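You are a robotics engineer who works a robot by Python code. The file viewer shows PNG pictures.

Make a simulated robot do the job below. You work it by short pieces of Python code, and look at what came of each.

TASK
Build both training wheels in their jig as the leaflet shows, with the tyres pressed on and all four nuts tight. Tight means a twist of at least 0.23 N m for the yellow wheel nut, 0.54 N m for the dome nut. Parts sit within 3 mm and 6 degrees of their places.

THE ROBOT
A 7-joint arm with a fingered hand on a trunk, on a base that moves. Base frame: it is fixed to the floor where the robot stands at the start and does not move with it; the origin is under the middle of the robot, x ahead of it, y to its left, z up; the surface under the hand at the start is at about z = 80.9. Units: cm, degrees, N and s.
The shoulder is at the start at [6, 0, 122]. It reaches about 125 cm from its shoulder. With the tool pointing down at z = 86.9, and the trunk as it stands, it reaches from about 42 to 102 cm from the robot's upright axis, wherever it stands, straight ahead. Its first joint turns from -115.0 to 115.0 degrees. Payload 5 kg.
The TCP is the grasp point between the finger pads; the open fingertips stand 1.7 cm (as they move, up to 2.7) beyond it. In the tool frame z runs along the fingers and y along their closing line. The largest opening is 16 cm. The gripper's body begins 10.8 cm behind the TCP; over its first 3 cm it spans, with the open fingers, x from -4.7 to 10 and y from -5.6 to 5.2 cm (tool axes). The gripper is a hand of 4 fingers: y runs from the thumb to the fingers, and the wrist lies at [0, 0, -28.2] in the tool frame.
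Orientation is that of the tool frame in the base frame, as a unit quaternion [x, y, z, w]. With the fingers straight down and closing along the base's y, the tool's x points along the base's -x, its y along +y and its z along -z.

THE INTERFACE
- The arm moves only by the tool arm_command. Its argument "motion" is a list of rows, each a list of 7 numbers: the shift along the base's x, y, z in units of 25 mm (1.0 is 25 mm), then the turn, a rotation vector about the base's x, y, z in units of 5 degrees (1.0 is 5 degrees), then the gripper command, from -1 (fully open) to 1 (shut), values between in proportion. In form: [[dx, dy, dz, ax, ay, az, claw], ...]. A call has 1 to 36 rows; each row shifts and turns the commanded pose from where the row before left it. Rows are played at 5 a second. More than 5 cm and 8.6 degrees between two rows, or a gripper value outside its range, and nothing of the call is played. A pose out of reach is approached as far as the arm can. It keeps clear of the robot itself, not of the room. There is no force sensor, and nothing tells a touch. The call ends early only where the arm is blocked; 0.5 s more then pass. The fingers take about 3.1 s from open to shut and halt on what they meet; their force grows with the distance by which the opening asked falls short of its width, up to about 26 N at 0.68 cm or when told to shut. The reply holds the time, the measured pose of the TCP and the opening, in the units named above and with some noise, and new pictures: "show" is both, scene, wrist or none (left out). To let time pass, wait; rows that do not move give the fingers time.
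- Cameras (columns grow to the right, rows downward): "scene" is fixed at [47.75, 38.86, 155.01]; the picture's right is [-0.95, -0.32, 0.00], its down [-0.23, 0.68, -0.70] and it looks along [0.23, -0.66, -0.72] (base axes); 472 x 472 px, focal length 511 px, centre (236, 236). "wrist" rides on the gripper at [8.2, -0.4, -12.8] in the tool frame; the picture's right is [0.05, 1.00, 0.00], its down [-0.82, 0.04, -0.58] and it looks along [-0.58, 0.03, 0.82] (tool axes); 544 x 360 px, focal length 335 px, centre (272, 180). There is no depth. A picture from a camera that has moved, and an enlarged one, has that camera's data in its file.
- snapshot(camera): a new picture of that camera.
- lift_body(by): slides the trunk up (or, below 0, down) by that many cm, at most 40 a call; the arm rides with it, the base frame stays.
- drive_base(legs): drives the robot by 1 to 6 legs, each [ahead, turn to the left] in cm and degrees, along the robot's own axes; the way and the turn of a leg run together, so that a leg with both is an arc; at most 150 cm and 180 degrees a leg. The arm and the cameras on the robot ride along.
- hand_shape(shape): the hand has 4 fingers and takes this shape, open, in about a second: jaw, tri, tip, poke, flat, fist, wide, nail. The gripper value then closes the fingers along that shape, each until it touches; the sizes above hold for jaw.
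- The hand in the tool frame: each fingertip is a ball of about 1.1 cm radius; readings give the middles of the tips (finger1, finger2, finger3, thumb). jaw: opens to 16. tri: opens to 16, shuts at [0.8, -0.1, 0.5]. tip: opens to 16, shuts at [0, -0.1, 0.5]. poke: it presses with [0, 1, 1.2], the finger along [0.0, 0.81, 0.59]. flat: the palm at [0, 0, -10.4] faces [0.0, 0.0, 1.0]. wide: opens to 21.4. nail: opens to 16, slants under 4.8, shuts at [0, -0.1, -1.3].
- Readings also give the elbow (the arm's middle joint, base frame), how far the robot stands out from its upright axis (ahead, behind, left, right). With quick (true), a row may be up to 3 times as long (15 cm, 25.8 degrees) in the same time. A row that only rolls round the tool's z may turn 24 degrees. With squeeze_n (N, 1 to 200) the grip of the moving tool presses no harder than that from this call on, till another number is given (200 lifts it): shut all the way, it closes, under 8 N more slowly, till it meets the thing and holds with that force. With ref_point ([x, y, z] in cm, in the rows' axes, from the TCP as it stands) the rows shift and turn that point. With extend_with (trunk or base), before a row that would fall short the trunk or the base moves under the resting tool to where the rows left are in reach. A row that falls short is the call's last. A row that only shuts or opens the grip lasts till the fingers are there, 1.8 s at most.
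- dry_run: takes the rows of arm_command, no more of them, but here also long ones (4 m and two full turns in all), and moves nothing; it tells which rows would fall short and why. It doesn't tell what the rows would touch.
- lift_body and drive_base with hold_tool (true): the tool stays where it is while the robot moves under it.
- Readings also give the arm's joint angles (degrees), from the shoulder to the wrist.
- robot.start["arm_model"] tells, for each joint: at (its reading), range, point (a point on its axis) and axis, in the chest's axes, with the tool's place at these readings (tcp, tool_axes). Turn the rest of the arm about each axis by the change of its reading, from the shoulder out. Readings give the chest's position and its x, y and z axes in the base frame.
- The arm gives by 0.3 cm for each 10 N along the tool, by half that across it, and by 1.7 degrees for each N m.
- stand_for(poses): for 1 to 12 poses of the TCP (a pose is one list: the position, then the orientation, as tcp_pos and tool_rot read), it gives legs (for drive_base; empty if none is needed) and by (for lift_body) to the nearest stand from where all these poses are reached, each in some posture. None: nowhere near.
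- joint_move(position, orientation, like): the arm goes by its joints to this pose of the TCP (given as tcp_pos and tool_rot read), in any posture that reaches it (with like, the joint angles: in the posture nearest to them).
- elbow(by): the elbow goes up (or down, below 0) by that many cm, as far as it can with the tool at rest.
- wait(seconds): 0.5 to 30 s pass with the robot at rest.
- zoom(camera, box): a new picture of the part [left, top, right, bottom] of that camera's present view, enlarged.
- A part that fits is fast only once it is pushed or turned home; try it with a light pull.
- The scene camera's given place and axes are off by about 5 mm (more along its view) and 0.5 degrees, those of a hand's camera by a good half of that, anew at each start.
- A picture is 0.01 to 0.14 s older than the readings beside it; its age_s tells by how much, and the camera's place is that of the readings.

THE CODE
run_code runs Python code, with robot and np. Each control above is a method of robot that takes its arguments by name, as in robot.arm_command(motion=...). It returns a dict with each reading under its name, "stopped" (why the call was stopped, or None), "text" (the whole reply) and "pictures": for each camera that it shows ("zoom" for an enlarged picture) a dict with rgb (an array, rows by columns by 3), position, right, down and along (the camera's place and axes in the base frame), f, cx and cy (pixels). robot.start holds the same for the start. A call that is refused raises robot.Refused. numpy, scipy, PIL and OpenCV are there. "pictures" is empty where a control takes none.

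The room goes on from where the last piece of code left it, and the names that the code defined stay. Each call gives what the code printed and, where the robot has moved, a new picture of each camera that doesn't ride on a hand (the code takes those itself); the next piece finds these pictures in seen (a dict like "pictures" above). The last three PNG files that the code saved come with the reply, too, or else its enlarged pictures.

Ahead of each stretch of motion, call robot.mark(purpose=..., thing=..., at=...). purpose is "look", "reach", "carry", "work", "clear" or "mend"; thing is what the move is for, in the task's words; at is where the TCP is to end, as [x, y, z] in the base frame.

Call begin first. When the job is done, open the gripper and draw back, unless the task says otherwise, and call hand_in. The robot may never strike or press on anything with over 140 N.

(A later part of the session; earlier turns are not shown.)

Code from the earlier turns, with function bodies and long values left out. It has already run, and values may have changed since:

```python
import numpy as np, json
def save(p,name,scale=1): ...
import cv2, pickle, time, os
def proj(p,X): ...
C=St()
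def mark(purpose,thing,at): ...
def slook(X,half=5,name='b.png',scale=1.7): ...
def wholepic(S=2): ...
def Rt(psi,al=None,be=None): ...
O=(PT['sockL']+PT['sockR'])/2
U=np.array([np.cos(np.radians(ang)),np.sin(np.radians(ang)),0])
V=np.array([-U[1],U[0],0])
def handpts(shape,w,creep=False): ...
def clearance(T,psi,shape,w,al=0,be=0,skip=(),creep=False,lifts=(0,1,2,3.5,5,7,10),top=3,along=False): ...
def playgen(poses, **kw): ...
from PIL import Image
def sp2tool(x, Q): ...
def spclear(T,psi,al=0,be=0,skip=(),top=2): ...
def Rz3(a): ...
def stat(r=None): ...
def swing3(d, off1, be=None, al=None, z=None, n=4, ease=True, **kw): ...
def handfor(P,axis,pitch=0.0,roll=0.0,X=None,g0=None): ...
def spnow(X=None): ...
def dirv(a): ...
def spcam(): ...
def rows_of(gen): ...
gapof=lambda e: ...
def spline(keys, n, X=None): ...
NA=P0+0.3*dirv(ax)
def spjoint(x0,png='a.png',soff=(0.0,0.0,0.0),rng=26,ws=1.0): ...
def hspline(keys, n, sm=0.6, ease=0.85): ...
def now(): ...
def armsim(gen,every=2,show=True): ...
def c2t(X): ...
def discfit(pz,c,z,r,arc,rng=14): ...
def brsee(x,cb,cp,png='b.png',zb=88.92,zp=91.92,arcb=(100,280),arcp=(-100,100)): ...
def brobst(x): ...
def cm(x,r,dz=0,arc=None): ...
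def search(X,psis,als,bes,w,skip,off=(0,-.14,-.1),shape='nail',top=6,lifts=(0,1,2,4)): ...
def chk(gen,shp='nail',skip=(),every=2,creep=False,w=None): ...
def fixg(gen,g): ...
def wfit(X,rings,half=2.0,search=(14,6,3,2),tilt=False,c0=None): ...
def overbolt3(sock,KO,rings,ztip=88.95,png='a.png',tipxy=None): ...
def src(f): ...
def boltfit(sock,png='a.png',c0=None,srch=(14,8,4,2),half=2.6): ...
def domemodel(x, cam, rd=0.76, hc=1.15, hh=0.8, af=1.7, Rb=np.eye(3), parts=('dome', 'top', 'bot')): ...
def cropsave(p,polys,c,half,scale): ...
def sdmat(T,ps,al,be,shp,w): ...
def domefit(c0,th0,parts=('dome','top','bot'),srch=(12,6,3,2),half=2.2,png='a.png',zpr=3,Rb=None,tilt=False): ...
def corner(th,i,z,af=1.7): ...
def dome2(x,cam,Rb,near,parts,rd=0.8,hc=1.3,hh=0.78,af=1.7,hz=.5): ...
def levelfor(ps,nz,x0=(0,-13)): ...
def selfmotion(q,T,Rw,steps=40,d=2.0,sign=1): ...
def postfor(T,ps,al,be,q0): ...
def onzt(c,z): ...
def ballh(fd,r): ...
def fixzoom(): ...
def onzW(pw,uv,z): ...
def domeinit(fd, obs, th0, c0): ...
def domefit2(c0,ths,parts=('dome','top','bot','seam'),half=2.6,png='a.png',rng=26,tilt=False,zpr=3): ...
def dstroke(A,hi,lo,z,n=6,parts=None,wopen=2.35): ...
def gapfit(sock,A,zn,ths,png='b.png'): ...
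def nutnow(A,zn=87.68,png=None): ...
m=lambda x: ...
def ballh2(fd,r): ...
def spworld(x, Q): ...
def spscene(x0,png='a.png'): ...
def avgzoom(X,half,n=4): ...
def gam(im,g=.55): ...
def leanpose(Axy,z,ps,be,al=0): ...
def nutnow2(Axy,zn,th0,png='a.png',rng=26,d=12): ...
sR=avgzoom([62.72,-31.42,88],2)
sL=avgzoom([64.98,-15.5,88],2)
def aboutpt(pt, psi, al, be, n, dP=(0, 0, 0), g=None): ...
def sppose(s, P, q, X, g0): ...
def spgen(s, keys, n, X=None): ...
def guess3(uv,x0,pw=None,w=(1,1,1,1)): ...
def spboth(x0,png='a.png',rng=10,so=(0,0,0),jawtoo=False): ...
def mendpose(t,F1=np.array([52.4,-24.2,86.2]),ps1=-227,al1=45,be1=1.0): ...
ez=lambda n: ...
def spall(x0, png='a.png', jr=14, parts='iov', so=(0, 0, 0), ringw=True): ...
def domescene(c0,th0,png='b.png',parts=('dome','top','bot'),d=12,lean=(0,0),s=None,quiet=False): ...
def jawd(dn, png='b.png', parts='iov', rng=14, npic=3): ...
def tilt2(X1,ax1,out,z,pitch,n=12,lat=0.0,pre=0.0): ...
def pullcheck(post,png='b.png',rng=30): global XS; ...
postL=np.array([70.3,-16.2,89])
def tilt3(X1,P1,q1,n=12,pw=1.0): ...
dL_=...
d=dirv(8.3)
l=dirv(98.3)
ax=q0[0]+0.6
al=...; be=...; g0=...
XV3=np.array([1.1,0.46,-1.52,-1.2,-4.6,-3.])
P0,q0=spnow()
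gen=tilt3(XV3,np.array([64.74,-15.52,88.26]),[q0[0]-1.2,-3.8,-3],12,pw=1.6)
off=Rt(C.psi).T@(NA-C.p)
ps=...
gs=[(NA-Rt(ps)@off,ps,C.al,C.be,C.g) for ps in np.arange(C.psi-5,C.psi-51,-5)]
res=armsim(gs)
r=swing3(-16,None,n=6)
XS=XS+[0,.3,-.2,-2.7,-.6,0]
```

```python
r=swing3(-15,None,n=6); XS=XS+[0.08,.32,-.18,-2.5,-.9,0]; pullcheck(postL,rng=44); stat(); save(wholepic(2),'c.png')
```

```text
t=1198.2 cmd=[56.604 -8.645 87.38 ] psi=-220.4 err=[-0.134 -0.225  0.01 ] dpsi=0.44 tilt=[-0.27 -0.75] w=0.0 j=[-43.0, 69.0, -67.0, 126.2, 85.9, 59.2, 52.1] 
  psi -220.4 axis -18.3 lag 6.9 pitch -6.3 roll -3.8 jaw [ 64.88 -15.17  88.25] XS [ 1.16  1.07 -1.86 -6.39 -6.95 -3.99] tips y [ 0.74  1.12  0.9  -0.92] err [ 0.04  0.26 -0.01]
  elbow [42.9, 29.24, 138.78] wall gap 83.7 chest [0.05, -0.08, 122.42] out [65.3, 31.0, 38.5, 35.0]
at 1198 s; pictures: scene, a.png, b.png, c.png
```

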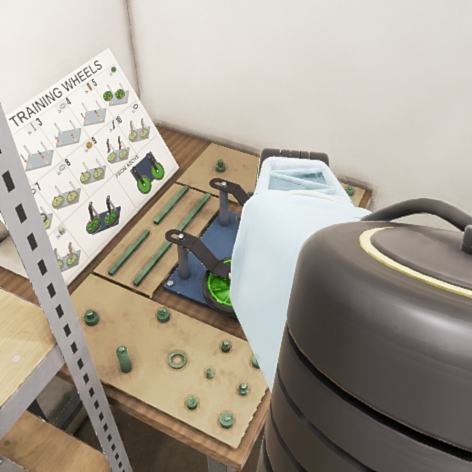

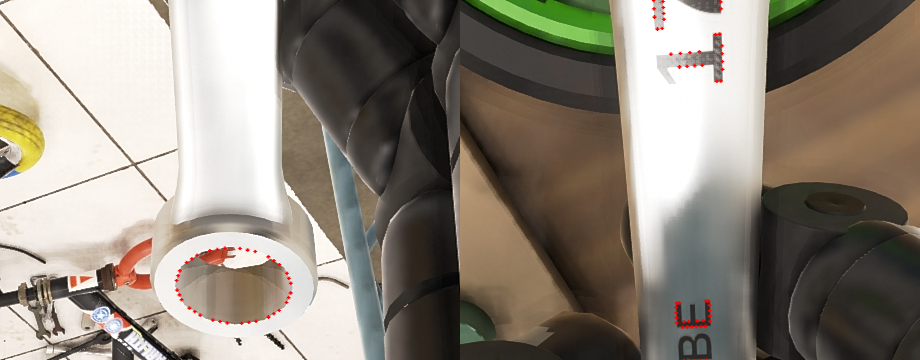

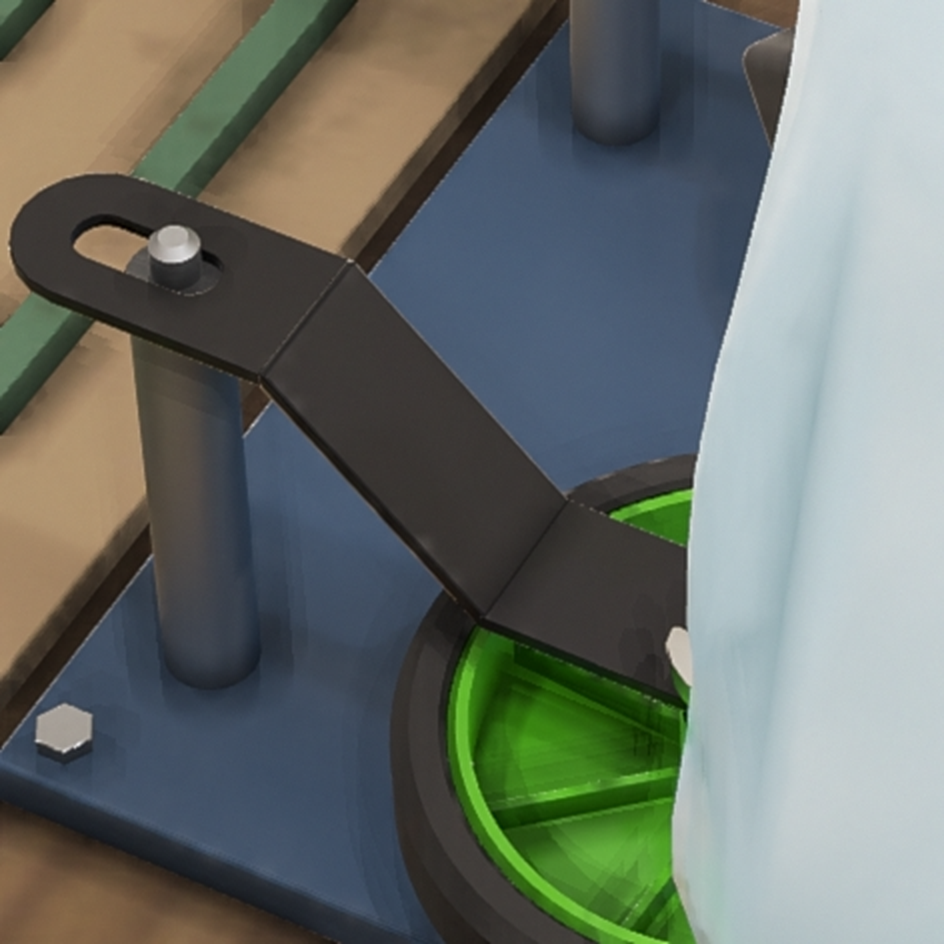

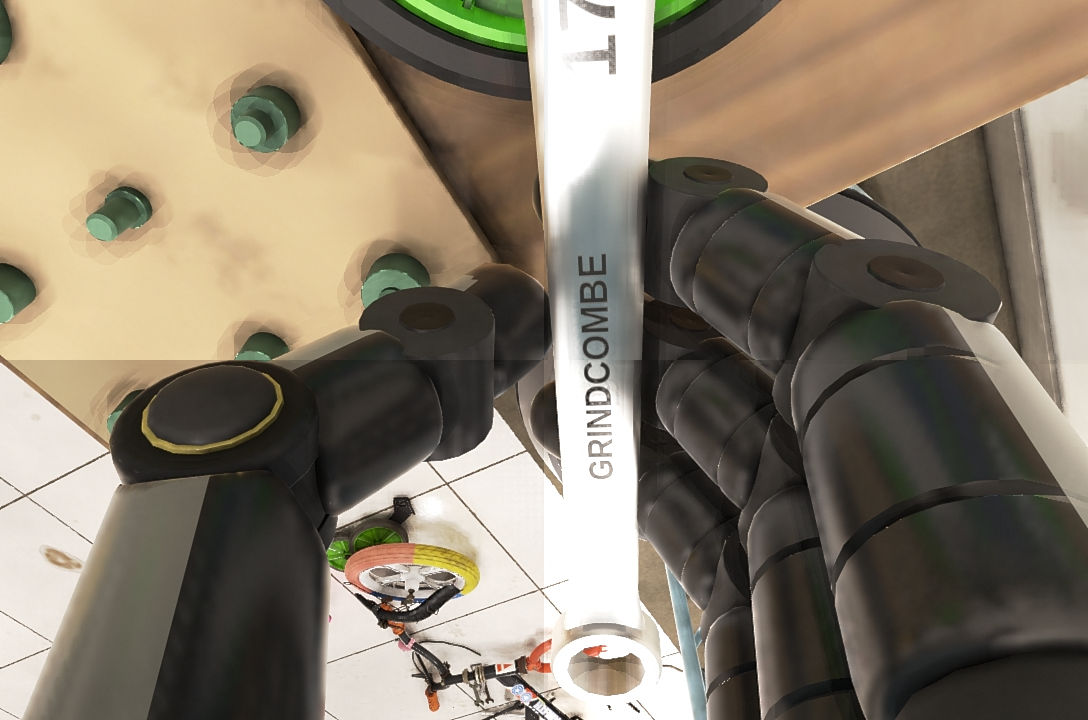

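```python
r=swing3(-11,None,n=5); XS=XS+[0.0,.17,-.03,-1.7,-.3,0]; pullcheck(postL,rng=44); stat(); print(r['fingertips']); save(wholepic(2),'c.png')
```

```text
t=1199.5 cmd=[58.074 -7.188 87.38 ] psi=-231.4 err=[-0.444 -0.362 -0.02 ] dpsi=0.50 tilt=[-0.04 -0.62] w=0.0 j=[-44.3, 69.5, -67.3, 124.7, 85.2, 60.0, 65.8] 
  psi -231.4 axis -26.2 lag 9.9 pitch -6.6 roll -4.3 jaw [ 64.88 -15.    88.27] XS [ 1.21  1.29 -1.95 -9.28 -7.06 -4.64] tips y [ 0.8   1.12  1.4  -0.78] err [0.01 0.57 0.02]
  elbow [42.75, 30.25, 137.92] wall gap 84.7 chest [-0.02, -0.02, 122.14] out [65.4, 31.0, 39.4, 35.0]
[[3.01, 0.8, 0.52], [0.01, 1.12, 0.58], [-2.93, 1.4, 0.87], [0.08, -0.78, 0.22]]
at 1200 s; pictures: scene, a.png, b.png, c.png
```

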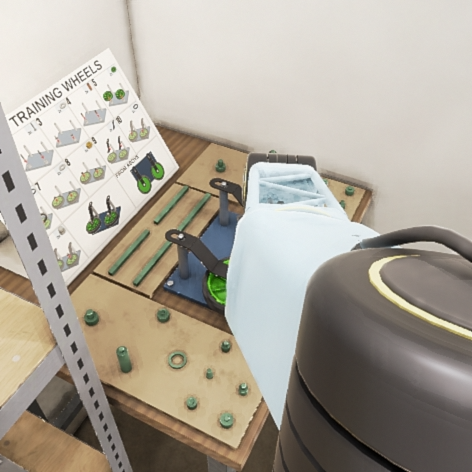

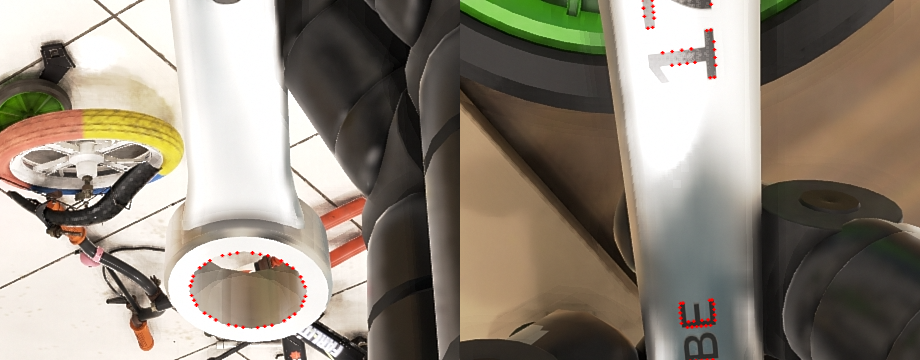

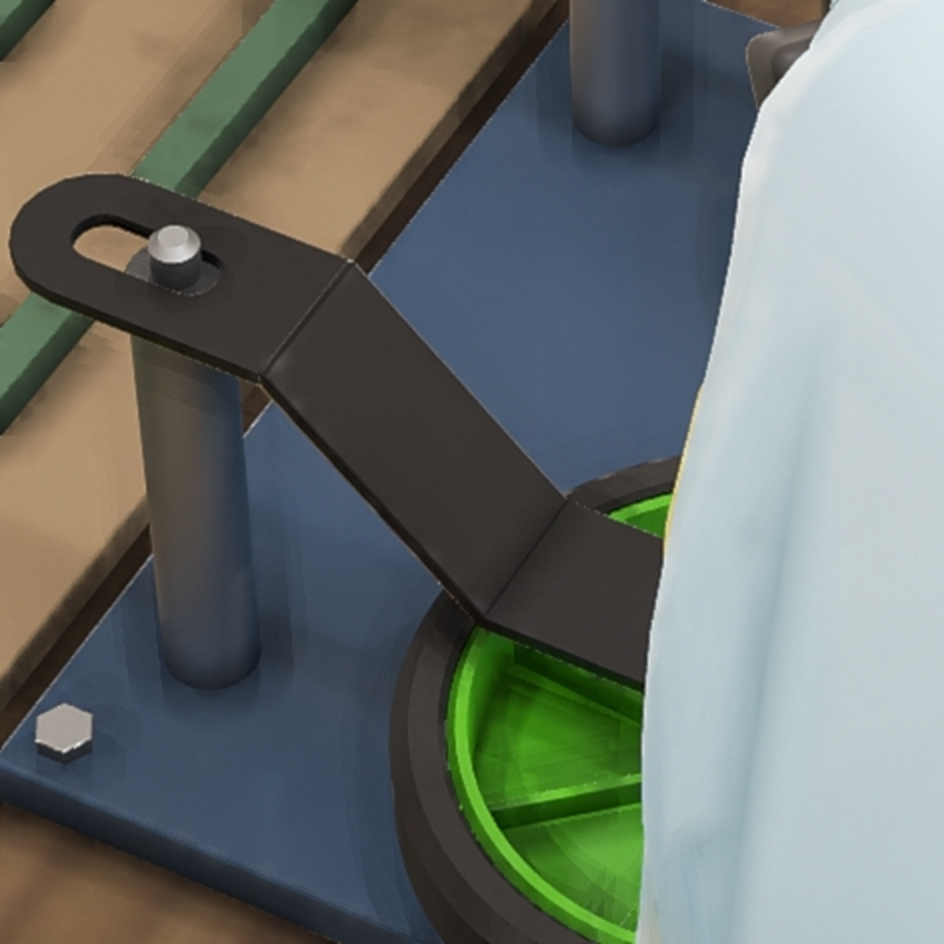

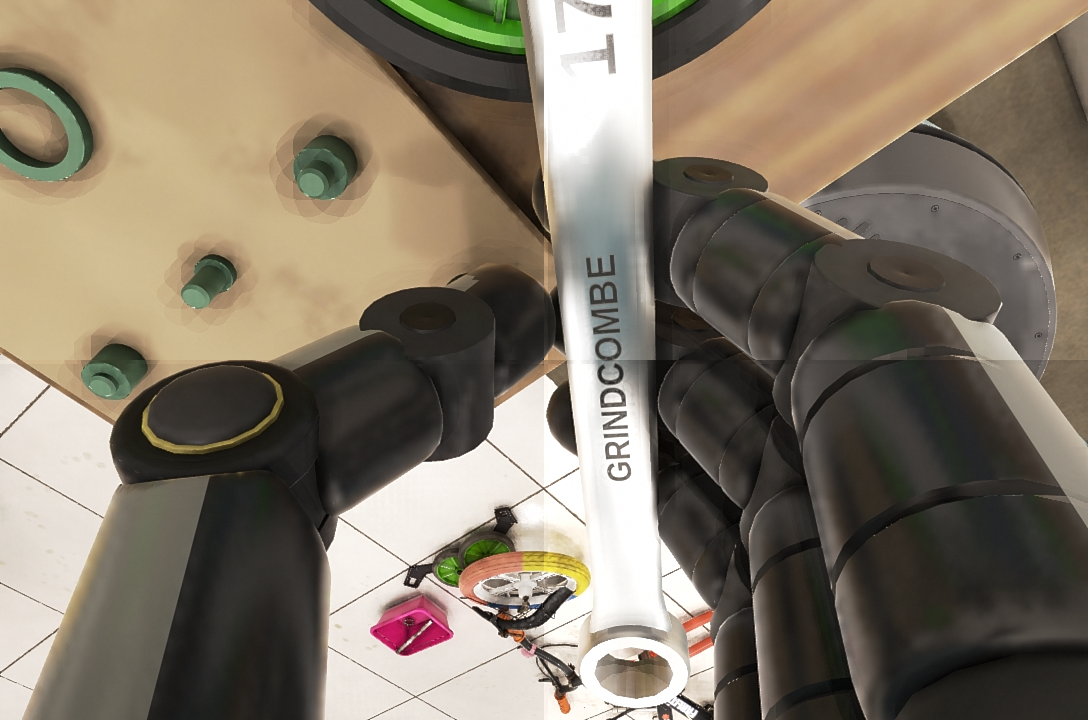

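```python
mark('clear','dome nut',NA+Rz3(11.3)@(C.p-NA))
r=swing3(11.3,None,n=5); XS=np.array([1.1,0.49,-1.56,-2.1,-4.3,-4.0]); pullcheck(postL,rng=36); print(r['fingertips'],spnow()); save(wholepic(2),'c.png')
```

```text
t=1201.0 cmd=[56.568 -8.688 87.38 ] psi=-220.1 err=[-0.058 -0.122 -0.04 ] dpsi=-0.00 tilt=[-0.37 -0.35] w=0.0 j=[-43.0, 68.6, -66.8, 126.1, 85.2, 58.8, 52.8] 
  psi -220.1 axis -22.4 lag 2.5 pitch -4.8 roll -3.8 jaw [ 64.87 -15.02  88.19] XS [ 1.11  0.52 -1.58 -2.38 -5.28 -3.82] tips y [ 0.73  1.12  0.41 -0.79] err [0.03 0.13 0.04]
[[3.0, 0.73, 0.55], [0.01, 1.12, 0.58], [-3.02, 0.41, 0.5], [0.01, -0.79, 0.31]] (array([ 64.852, -15.326,  88.201]), array([-22.45 ,  -4.484,  -3.836]))
at 1201 s; pictures: scene, a.png, b.png, c.png
```

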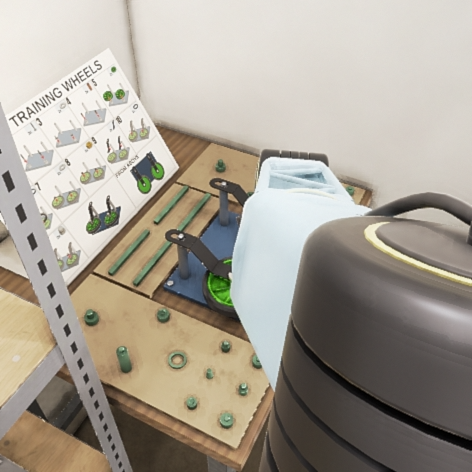

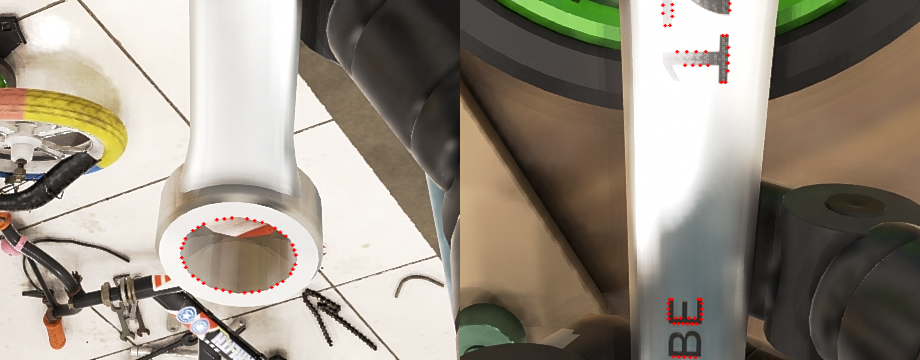

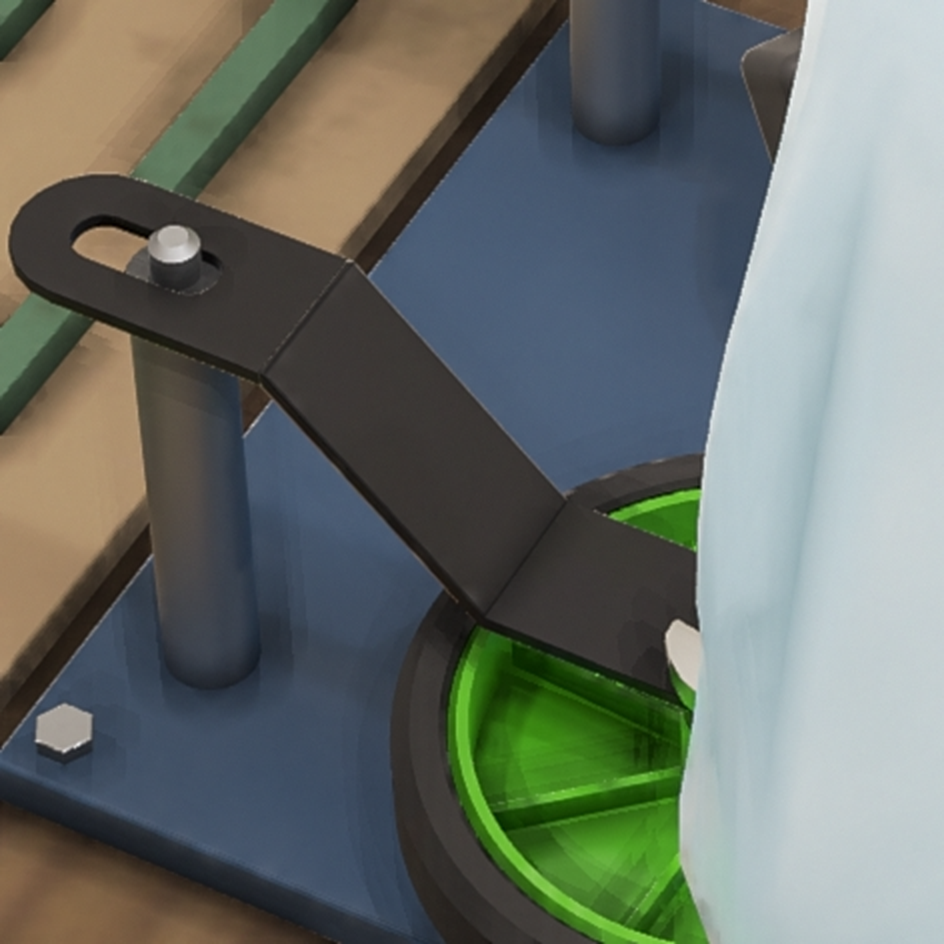

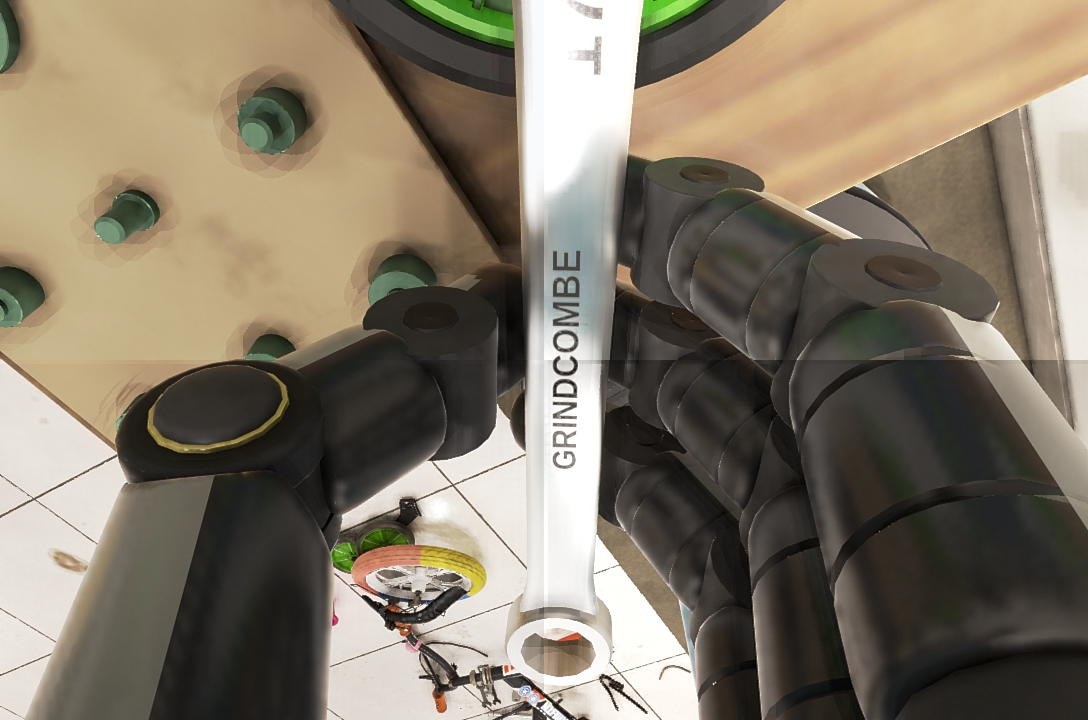

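```python
P0,q0=spnow(); X1=np.array([0.65,0.84,-1.40,-0.2,-3.8,-42.])
gen=tilt3(X1,P0+[-.08,-.12,-.02]+0.25*dirv(q0[0]),[q0[0]+0.3,-4.0,-1],11); res=armsim(gen)
print(min(clearance(T,ps,'jaw',-0.8,al,be,lifts=(0,),top=1)[0] for T,ps,al,be,g in gen),gen[-1])
mark('clear','dome nut',gen[-1][0]-2.6*dirv(-22)); r=playgen(gen); stat(); print(r['fingertips'])
save(wholepic(2),'c.png'); XS=spjoint(X1,rng=44); print(spnow(),spcam()); slook([66,-15,88],9,'b.png',2)
```

```text
max step 0.2 cm 4.5 deg | min gap 65.6 min elbow z 139 end j [-16.  63. -53. 131. 106.  84.  18.] min|j6| 59
(0.52, 'wheelL', 'outer') (array([57.671, -8.423, 88.362]), np.float64(-220.56357492535085), np.float64(40.87819117243299), np.float64(-1.3737838737223678), 0.98125)
t=1203.5 cmd=[57.671 -8.423 88.362] psi=-220.6 err=[0.119 0.013 0.038] dpsi=-0.18 tilt=[ 29.18 -23.56] w=0.0 j=[-16.6, 63.3, -52.6, 131.2, 106.4, 84.0, 17.8] 
  elbow [50.86, 9.82, 142.35] wall gap 65.6 chest [0.06, 0.02, 122.09] out [61.3, 31.0, 35.0, 35.0]
[[3.04, 0.72, 0.61], [0.01, 1.12, 0.58], [-3.02, 0.41, 0.5], [0.01, -0.79, 0.31]]
spanner [  0.477   0.919  -1.496   0.626  -3.403 -43.394] rms 0.2 jaw [10.032  0.742 -0.662] score 1.01
spanner [  0.478   0.919  -1.498   0.625  -3.396 -43.389] rms 0.22 jaw [10.033  0.742 -0.664] score 1.0
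spanner [  0.478   0.919  -1.498   0.626  -3.389 -43.374] rms 0.22 jaw [10.033  0.741 -0.666] score 1.0
(array([ 64.704, -15.643,  88.156]), array([-23.035,  -4.241,  -2.406])) (array([ 64.865, -15.512,  88.305]), array([-23.106,  -4.048,  -2.497]))
at 1203 s; pictures: scene, c.png, a.png, b.png
```

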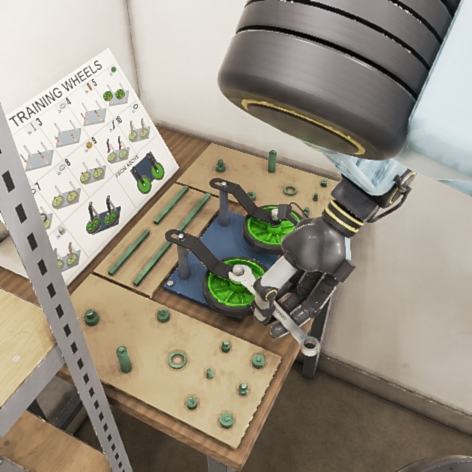

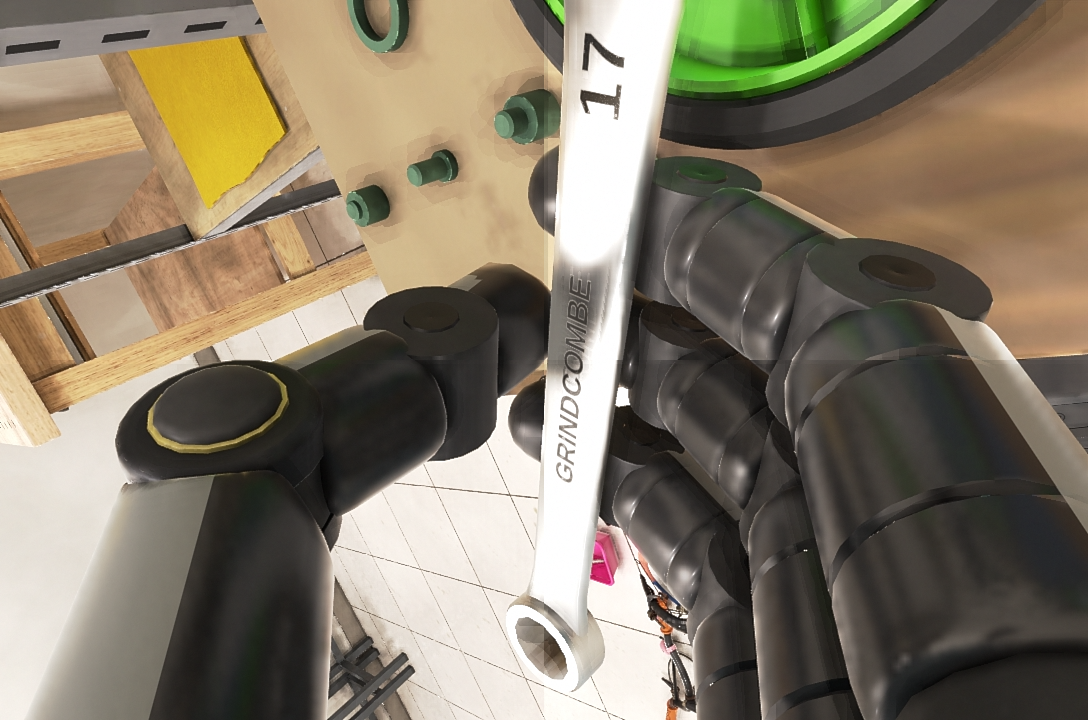

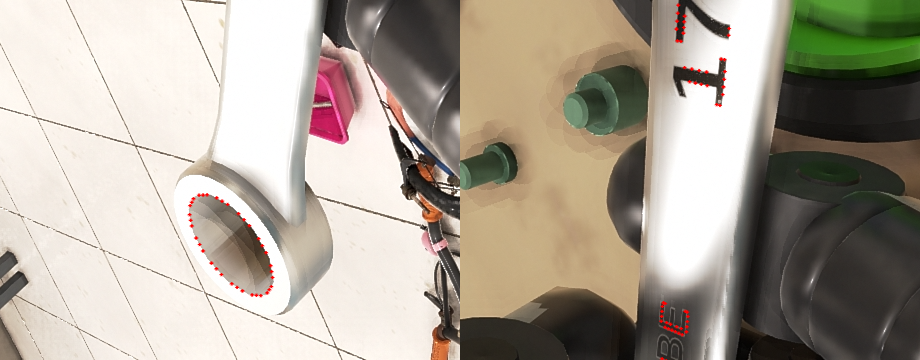

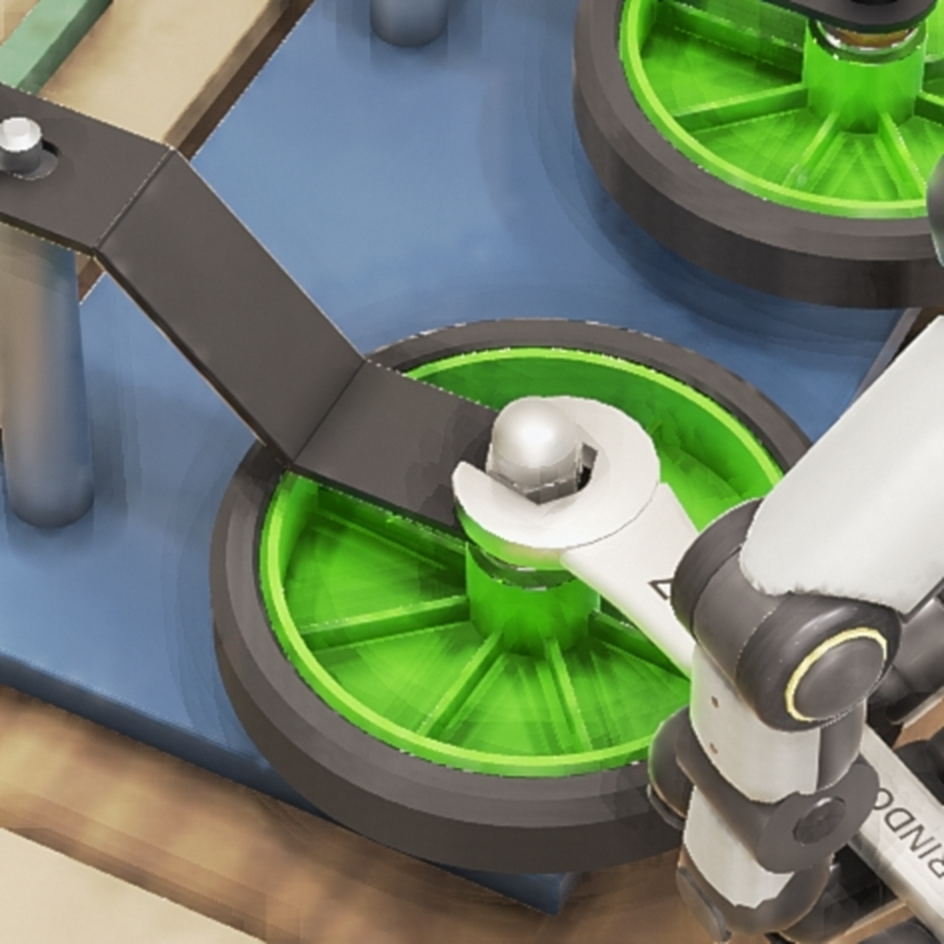

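```python
p0=C.p.copy(); d=-dirv(-22.3); a=(C.psi,C.al,C.be,C.g)
gen=[(p0+d*o+[0,0,dz],*a) for o,dz in ((.1,.02),(.35,.05),(.8,.1),(1.35,.17),(1.95,.27),(2.45,.38),(2.7,.45))]
r=playgen(gen); print(r['fingertips']); XS=spjoint(XS+[.3,0,0,0,0,0],rng=50); print(spnow(),spcam()); slook([66,-15,88],10,'b.png',2)
dL2=domescene([64.98,-15.5,87.78],9,'c.png')
```

```text
t=1205.2 cmd=[55.173 -7.399 88.812] psi=-220.6 err=[-0.213  0.049  0.098] dpsi=-0.13 tilt=[ 29.05 -23.6 ] w=0.0 j=[-17.3, 62.6, -52.9, 134.8, 106.6, 84.6, 15.2] 
[[3.04, 0.72, 0.61], [0.01, 1.12, 0.58], [-3.02, 0.41, 0.5], [0.01, -0.79, 0.31]]
spanner [  0.986   0.898  -1.442   0.46   -3.67  -41.722] rms 0.16 jaw [10.536  0.685 -0.571] score 1.06
spanner [  0.987   0.899  -1.447   0.477  -3.634 -41.66 ] rms 0.19 jaw [10.538  0.689 -0.583] score 1.05
spanner [  0.987   0.899  -1.448   0.474  -3.626 -41.659] rms 0.2 jaw [10.539  0.688 -0.585] score 1.05
(array([ 62.657, -14.865,  88.564]), array([-22.734,  -4.334,  -0.721])) (array([ 62.674, -14.669,  88.773]), array([-22.805,  -4.146,  -0.82 ]))
  dome [ 64.95 -15.49  10.84] flats 10.8 rms 0.23
at 1205 s; pictures: scene, a.png, b.png, c.png
```

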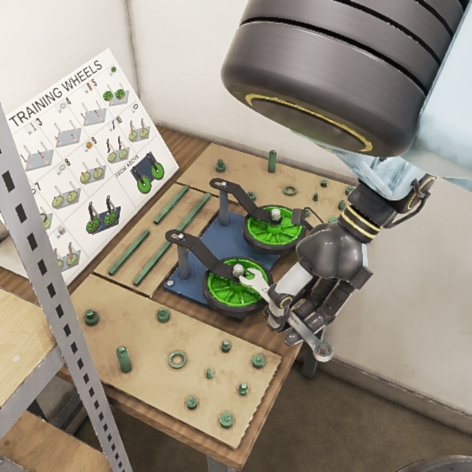

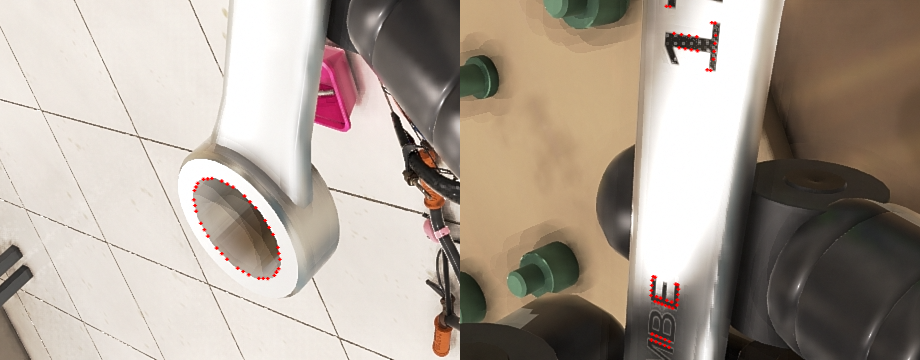

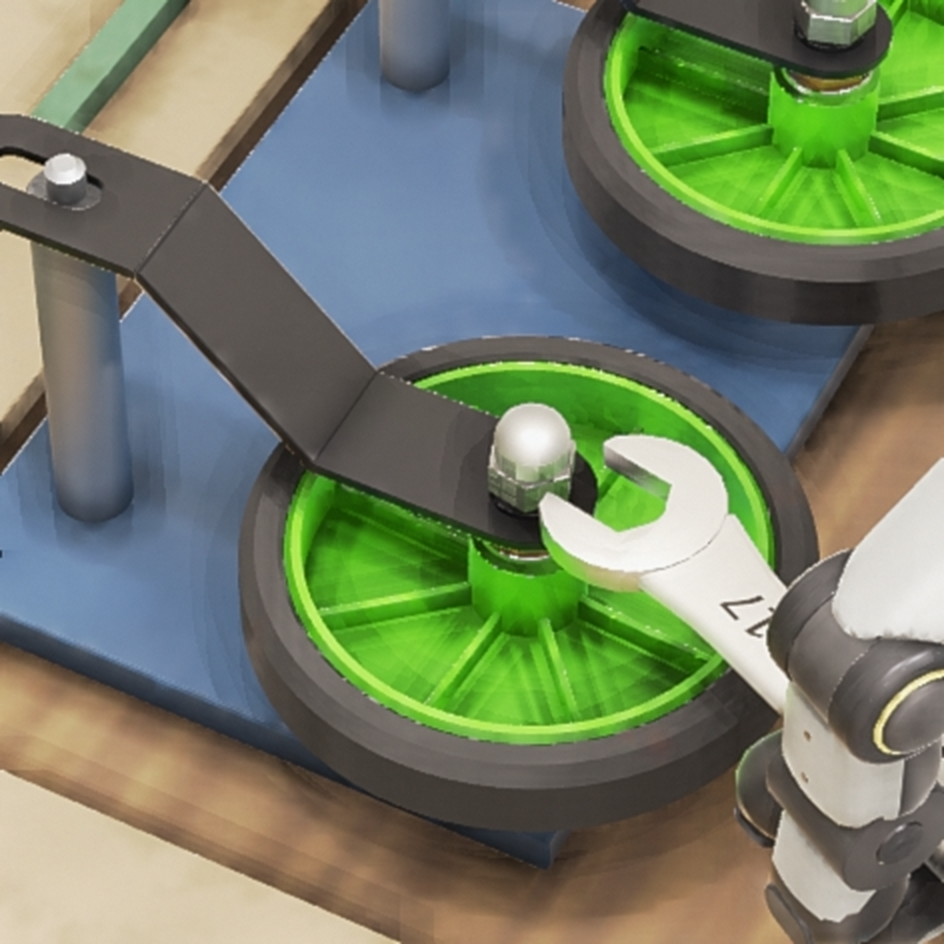

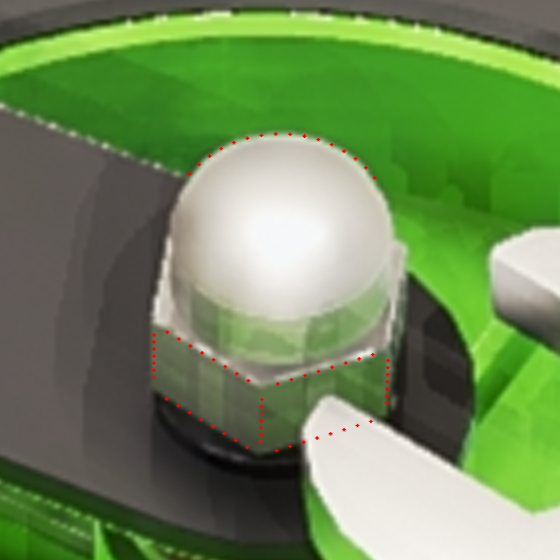

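```python
def cmpnut(sold,c,png):
    sn=avgzoom(c,2,5); ims=[]
    for s in (sold,sn):
        q=proj(s,np.array(c)-[0,0,.6])[0].astype(int); ims.append(cv2.resize(gam(s['rgb'][q[1]-80:q[1]+70,q[0]-60:q[0]+60]),None,fx=5.5,fy=5.5,interpolation=cv2.INTER_CUBIC))
    Image.fromarray(np.hstack(ims)).save(png)
cmpnut(sR,[62.72,-31.42,88],'a.png'); cmpnut(sL,[64.98,-15.5,88],'b.png')
```

```text
at 1205 s; pictures: a.png, b.png
```

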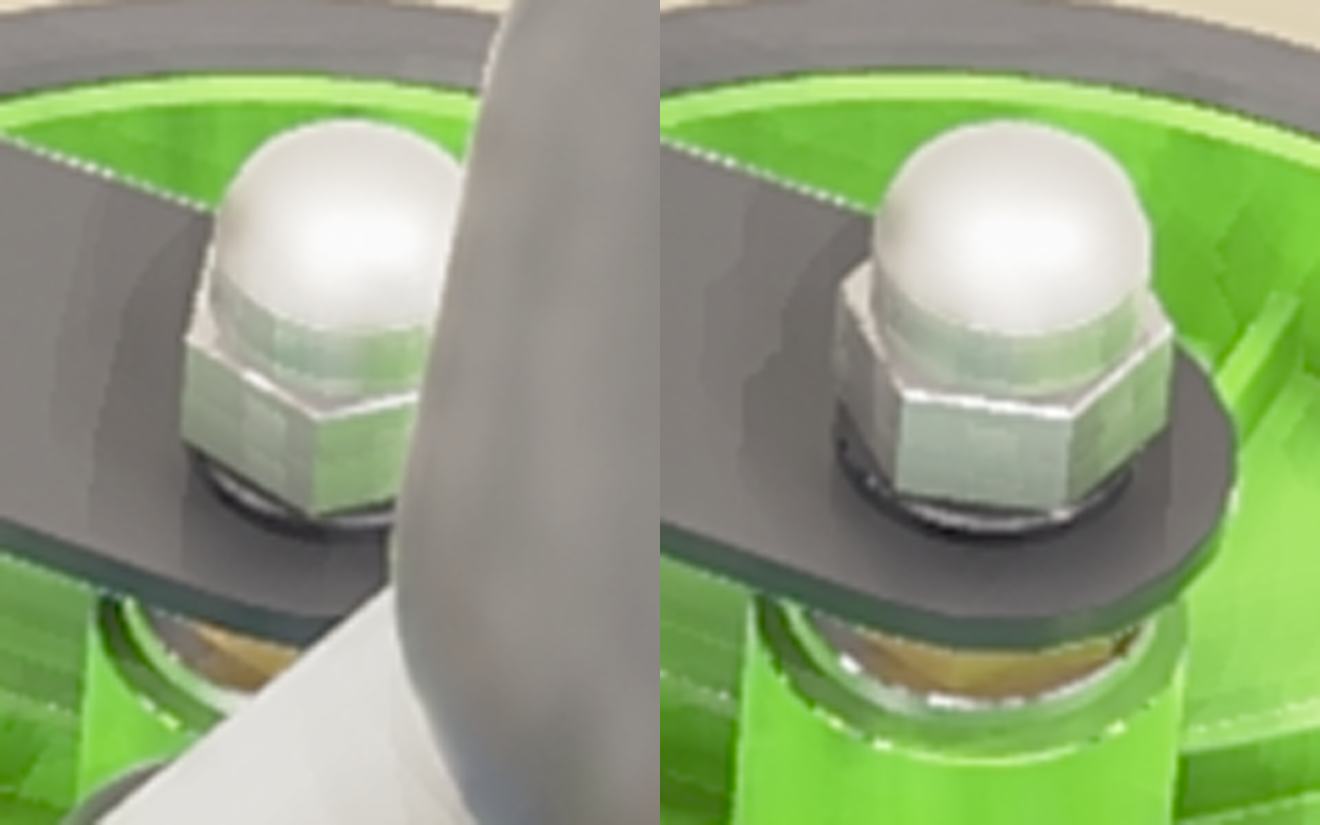

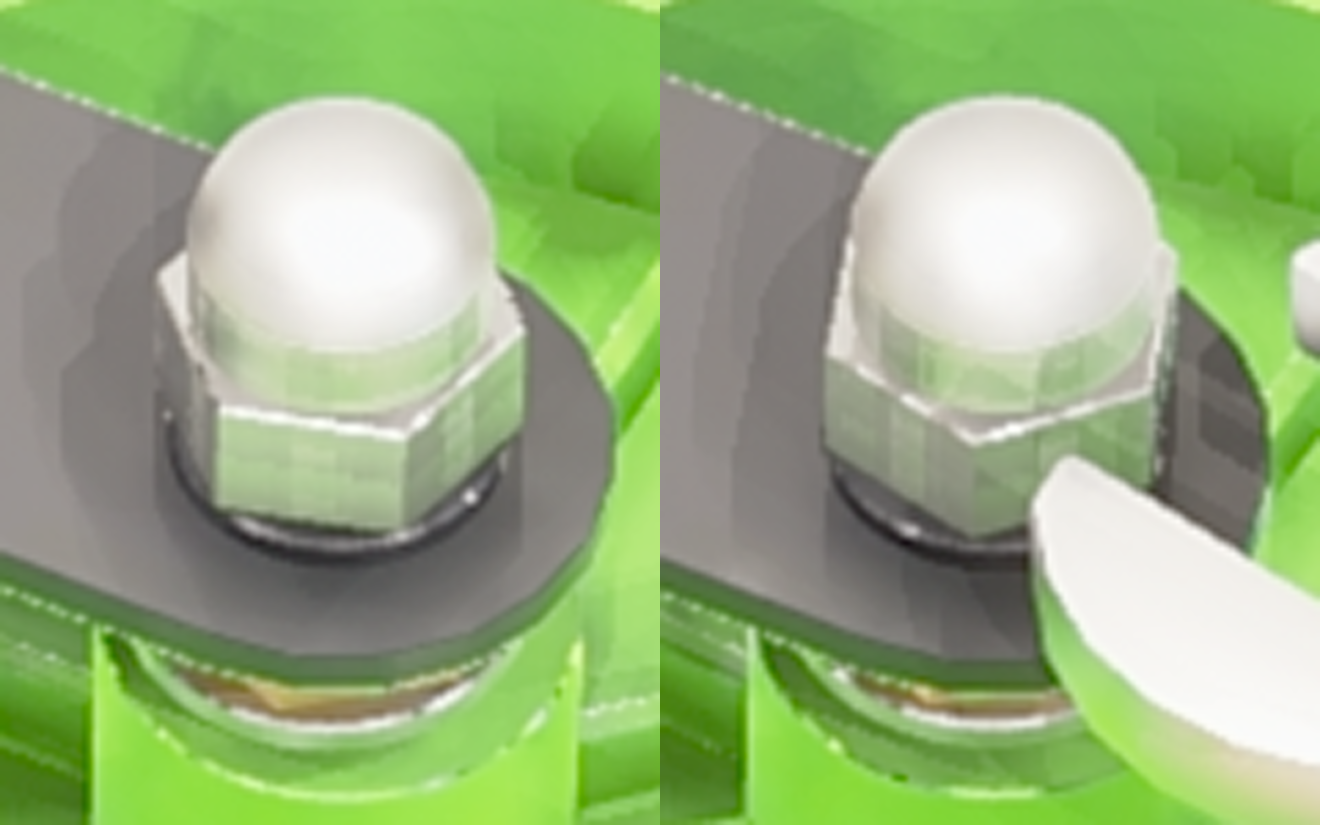

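```python
P0,q0=spnow(); aH=-83.6; JH=np.array([53.15,-31.35,83.55])
keys=[(P0,q0),(np.array([60.6,-16.3,89.0]),[-33,-3,1]),(np.array([56.3,-23.5,88.4]),[-62,-1,2]),(np.array([53.7,-29.8,86.3]),[-79,0,2]),(JH+[0,.1,1.0],[aH,0,1])]
g1=spline(keys,22); T1,ps1,al1,be1,g=g1[-1]; print(T1,ps1,al1,be1)
Hs=lambda T,ps,al,be,w:(lambda H:((H[:,:3]@Rt(ps,al,be).T+T)[:,2]-H[:,3]).min().round(2))(handpts('jaw',w)[0])
res=armsim(g1)
for (T,ps,al,be,g),(q,e) in list(zip(g1,res))[1::2]: print(T.round(1),round(ps),round(al),round(be),gapof(e),clearance(T,ps,'jaw',-0.8,al,be,lifts=(0,),top=2),spclear(T,ps,al,be,top=1),Hs(T,ps,al,be,-.5))
Vw=T1+Rt(ps1,al1,be1)@sp2tool(XS,[8.26,0,0])[0]; print(Vw,(Vw-O)@U,(Vw-O)@V)
for al_,z_ in ((30,83.0),(20,82.7),(8,82.45)):
    T=np.r_[(Vw-Rt(-279,al_,3)@np.array([0,.55,-1.35]))[:2],z_]
    print(al_,T.round(2),Hs(T,-279,al_,3,-.5),Hs(T,-279,al_,3,2.6),clearance(T,-279,'jaw',2.6,al_,3,lifts=(0,1,2,3,4,5,6),top=3))
```

```text
[ 56.041 -21.092  84.043] -279.8759238959408 42.72130432022586 3.306158334871609
  max step 1.2 cm 4.6 deg | min gap 64.8 min elbow z 141 end j [-14.  64. -41. 142. 157.  67.  36.] min|j6| 67
[55.  -7.4 88.9] -223 41 -1 65.9 [(3.01, 'wheelL', 'outer'), (5.62, 'pgL2', 'mid')] [(0.4, 'dL', 'sp12')] 86.74
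[54.7 -7.6 89. ] -229 42 0 65.8 [(3.3, 'wheelL', 'outer'), (5.87, 'pgL2', 'mid')] [(1.43, 'dL', 'sp12')] 86.9
[54.6 -8.4 88.9] -235 43 0 65.7 [(3.06, 'wheelL', 'outer'), (5.94, 'pgL2', 'outer')] [(2.27, 'bkL', 'sp12')] 86.77
[54.8 -9.7 88.6] -243 43 1 65.7 [(2.59, 'wheelL', 'outer'), (5.81, 'pgL2', 'outer')] [(2.45, 'wheelL', 'sp12')] 86.48
[ 55.  -11.4  88.3] -252 43 2 65.8 [(2.25, 'wheelL', 'outer'), (6.0, 'pgL2', 'outer')] [(2.72, 'wheelL', 'sp12')] 86.16
[ 55.3 -13.5  87.9] -260 44 2 66.0 [(2.2, 'wheelL', 'outer'), (6.46, 'bkL', 'thumb')] [(2.81, 'wheelR', 'sp12')] 85.71
[ 55.5 -15.7  87.1] -266 44 3 65.6 [(1.52, 'wheelL', 'thumb'), (5.88, 'bkL', 'thumb')] [(1.67, 'wheelR', 'sp12')] 84.88
[ 55.7 -17.8  86.3] -271 44 3 65.3 [(1.32, 'wheelL', 'thumb'), (5.28, 'wheelR', 'outer')] [(1.15, 'wheelR', 'sp12')] 84.11
[ 55.8 -19.6  85.6] -276 44 3 65.0 [(1.56, 'wheelL', 'outer'), (3.96, 'wheelR', 'outer')] [(1.03, 'wheelR', 'sp12')] 83.35
[ 56.  -20.6  84.6] -279 43 3 64.9 [(1.47, 'wheelL', 'outer'), (3.24, 'wheelR', 'outer')] [(1.15, 'wheelR', 'sp12')] 82.31
[ 56.  -21.1  84. ] -280 43 3 64.8 [(1.49, 'wheelL', 'outer'), (2.9, 'wheelR', 'outer')] [(1.26, 'wheelR', 'sp12')] 81.8
[ 54.403 -20.743  84.543] -9.686784640879816 1.2642490265868165
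30 [ 55.53 -20.98  83.  ] 80.83 80.06 [(1.16, 'wheelL', 'thumb'), (3.21, 'wheelR', 'thumb'), (3.3, 'plate', 'thumb')]
20 [ 55.36 -20.96  82.7 ] 80.62 80.09 [(0.79, 'wheelL', 'thumb'), (2.9, 'wheelR', 'thumb'), (2.96, 'plate', 'thumb')]
8 [ 55.12 -20.92  82.45] 80.5 80.29 [(0.32, 'wheelL', 'thumb'), (2.56, 'wheelR', 'thumb'), (2.58, 'plate', 'thumb')]
at 1205 s; pictures: none, as the robot has not moved
```

```python
JH=np.array([52.8,-31.35,83.55])
keys=[(P0,q0),(np.array([60.6,-16.3,89.0]),[-33,-3,1]),(np.array([56.1,-23.5,88.4]),[-62,-1,2]),(np.array([53.35,-29.8,86.3]),[-79,0,1]),(JH+[0,.1,0.7],[aH,0,-3])]
g1=spline(keys,22); res=armsim(g1); print(min(clearance(T,ps,'jaw',-0.8,al,be,lifts=(0,),top=1)[0] for T,ps,al,be,g in g1),Hs(*g1[-1][:4],-.5))
t_=robot.dry_run(motion=rows_of(g1))['text']; print(t_)
if t_.startswith('every row'):
    mark('carry','spanner',np.r_[g1[-1][0][:2]-[.9,-.1],82.55]); r=playgen(g1); stat(); print(r['fingertips'])
    XS=spjoint(XS,rng=40); print(spnow(),spcam()); slook([56,-21,83],14,'b.png',2)
```

```text
max step 1.2 cm 4.6 deg | min gap 65.0 min elbow z 142 end j [-15.  63. -42. 141. 153.  62.  38.] min|j6| 62
(1.57, 'wheelL', 'thumb') 81.42
every row is in reach
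fingertips at the last pose, as now bent (base frame): [[54.9, -24.1, 83.1], [55.1, -21.1, 82.6], [56.2, -18.2, 83.0], [56.4, -21.2, 84.1]]
t=1210.1 cmd=[ 55.653 -21.086  83.655] psi=-279.7 err=[0.007 0.096 0.065] dpsi=0.18 tilt=[ -9.27 -34.73] w=0.0 j=[-15.2, 63.1, -42.4, 141.4, 153.2, 62.4, 38.0] 
  elbow [51.01, 9.46, 142.03] wall gap 65.3 chest [0.06, 0.07, 122.09] out [59.1, 31.0, 35.0, 35.0]
[[3.04, 0.72, 0.61], [0.01, 1.12, 0.58], [-3.02, 0.41, 0.5], [0.01, -0.79, 0.31]]
spanner [  0.985   0.912  -1.409   1.201  -3.087 -40.957] rms 0.09 jaw [10.546  0.819 -0.639] score 1.09
spanner [  0.986   0.911  -1.409   1.202  -3.073 -40.931] rms 0.13 jaw [10.547  0.819 -0.642] score 1.06
spanner [  0.984   0.912  -1.408   1.203  -3.084 -40.993] rms 0.14 jaw [10.546  0.82  -0.639] score 1.06
(array([ 52.652, -31.233,  84.22 ]), array([-84.542,  -0.008,  -2.191])) (array([ 52.768, -30.968,  84.467]), array([-84.395,   0.225,  -2.169]))
at 1210 s; pictures: scene, a.png, b.png
```

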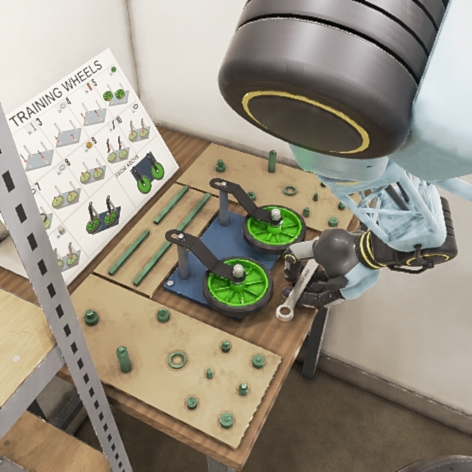

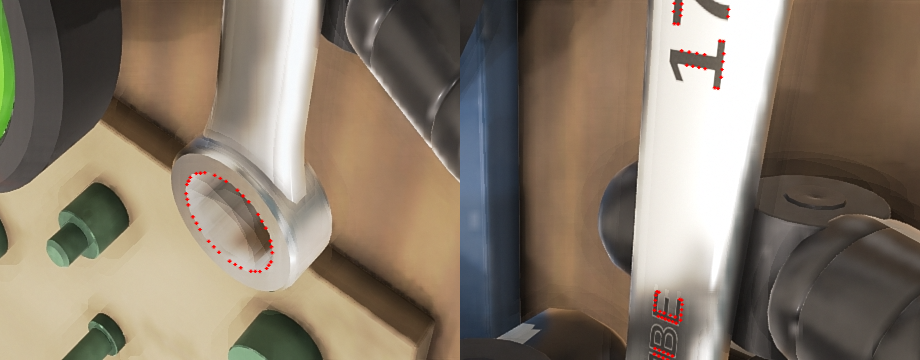

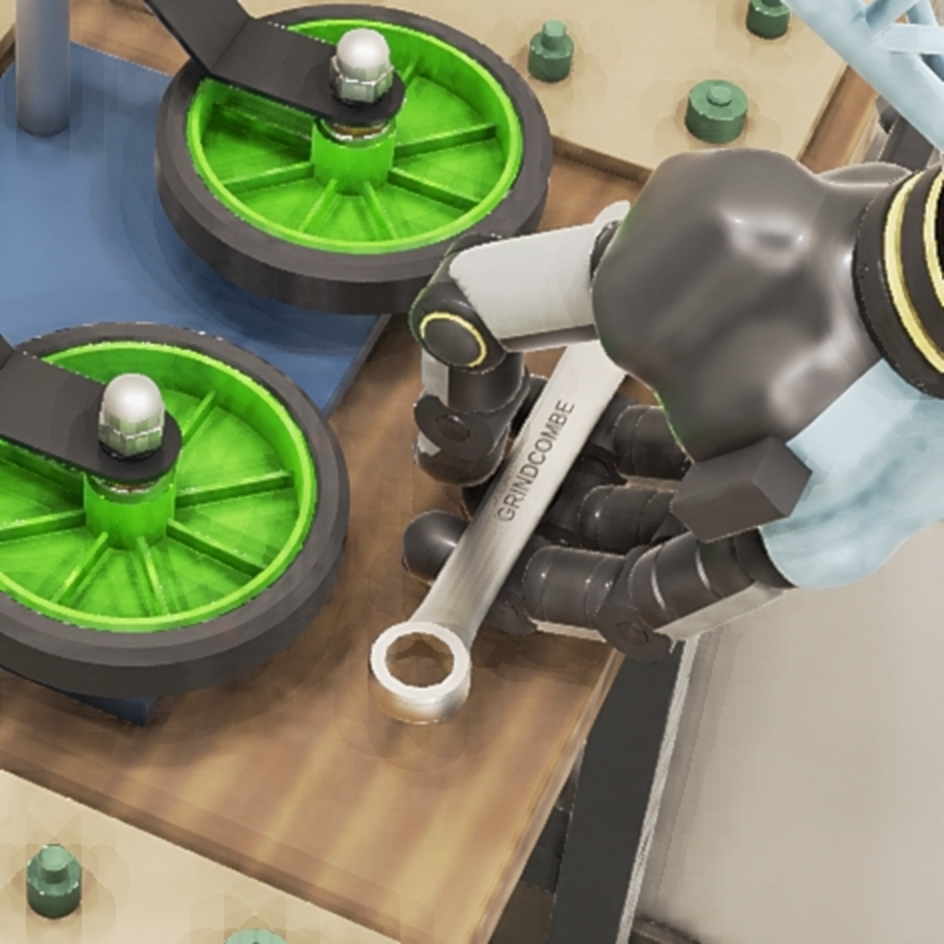

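```python
Vw=C.p+Rt(C.psi)@sp2tool(XS,[8.26,0,0])[0]; g=C.g; psF=-281.5
def lay(al_,z_,ps=psF,be=3.0): return (np.r_[(Vw+[.1,0,0]-Rt(ps,al_,be)@np.array([0,.75,-1.4]))[:2],z_],ps,al_,be,g)
gen=fixg(hspline([now(),lay(33,82.85,-280.3),lay(20,82.55,-281),lay(9,82.42)],10),g)
for T,ps,al,be,_ in gen[1::2]: print(T.round(2),round(al),Hs(T,ps,al,be,-.5),clearance(T,ps,'jaw',-.5,al,be,lifts=(0,),top=1))
print(Hs(*gen[-1][:4],2.3),clearance(gen[-1][0],psF,'jaw',2.4,9,3,lifts=(0,1,2,3,4,5,6),top=2)); armsim(gen)
r=playgen(gen); print(r['fingertips']); save(wholepic(2),'a.png'); slook([55,-22,82],13,'b.png',1.8)
```

```text
[ 55.58 -21.07  83.18] 35 80.97 [(2.16, 'wheelL', 'thumb')]
[ 55.46 -21.05  82.74] 28 80.58 [(1.94, 'wheelL', 'thumb')]
[ 55.32 -21.04  82.55] 20 80.47 [(1.62, 'wheelL', 'thumb')]
[ 55.18 -21.02  82.46] 13 80.46 [(1.34, 'wheelL', 'thumb')]
[ 55.1  -21.01  82.42] 9 80.46 [(1.15, 'wheelL', 'thumb')]
80.24 [(0.62, 'wheelL', 'thumb'), (2.38, 'wheelR', 'thumb')]
  max step 0.3 cm 4.2 deg | min gap 55.8 min elbow z 142 end j [ -4.  49. -30. 128.  96.  20.  82.] min|j6| 20
t=1212.4 cmd=[ 55.105 -21.008  82.42 ] psi=-281.5 err=[-0.025  0.018  0.01 ] dpsi=0.18 tilt=[-4.54 -8.15] w=0.0 j=[-3.9, 49.0, -30.2, 127.8, 96.7, 20.1, 80.9] 
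[[3.02, 0.65, 0.69], [0.01, 1.12, 0.58], [-3.02, 0.41, 0.5], [0.01, -0.79, 0.31]]
at 1212 s; pictures: scene, a.png, b.png
```

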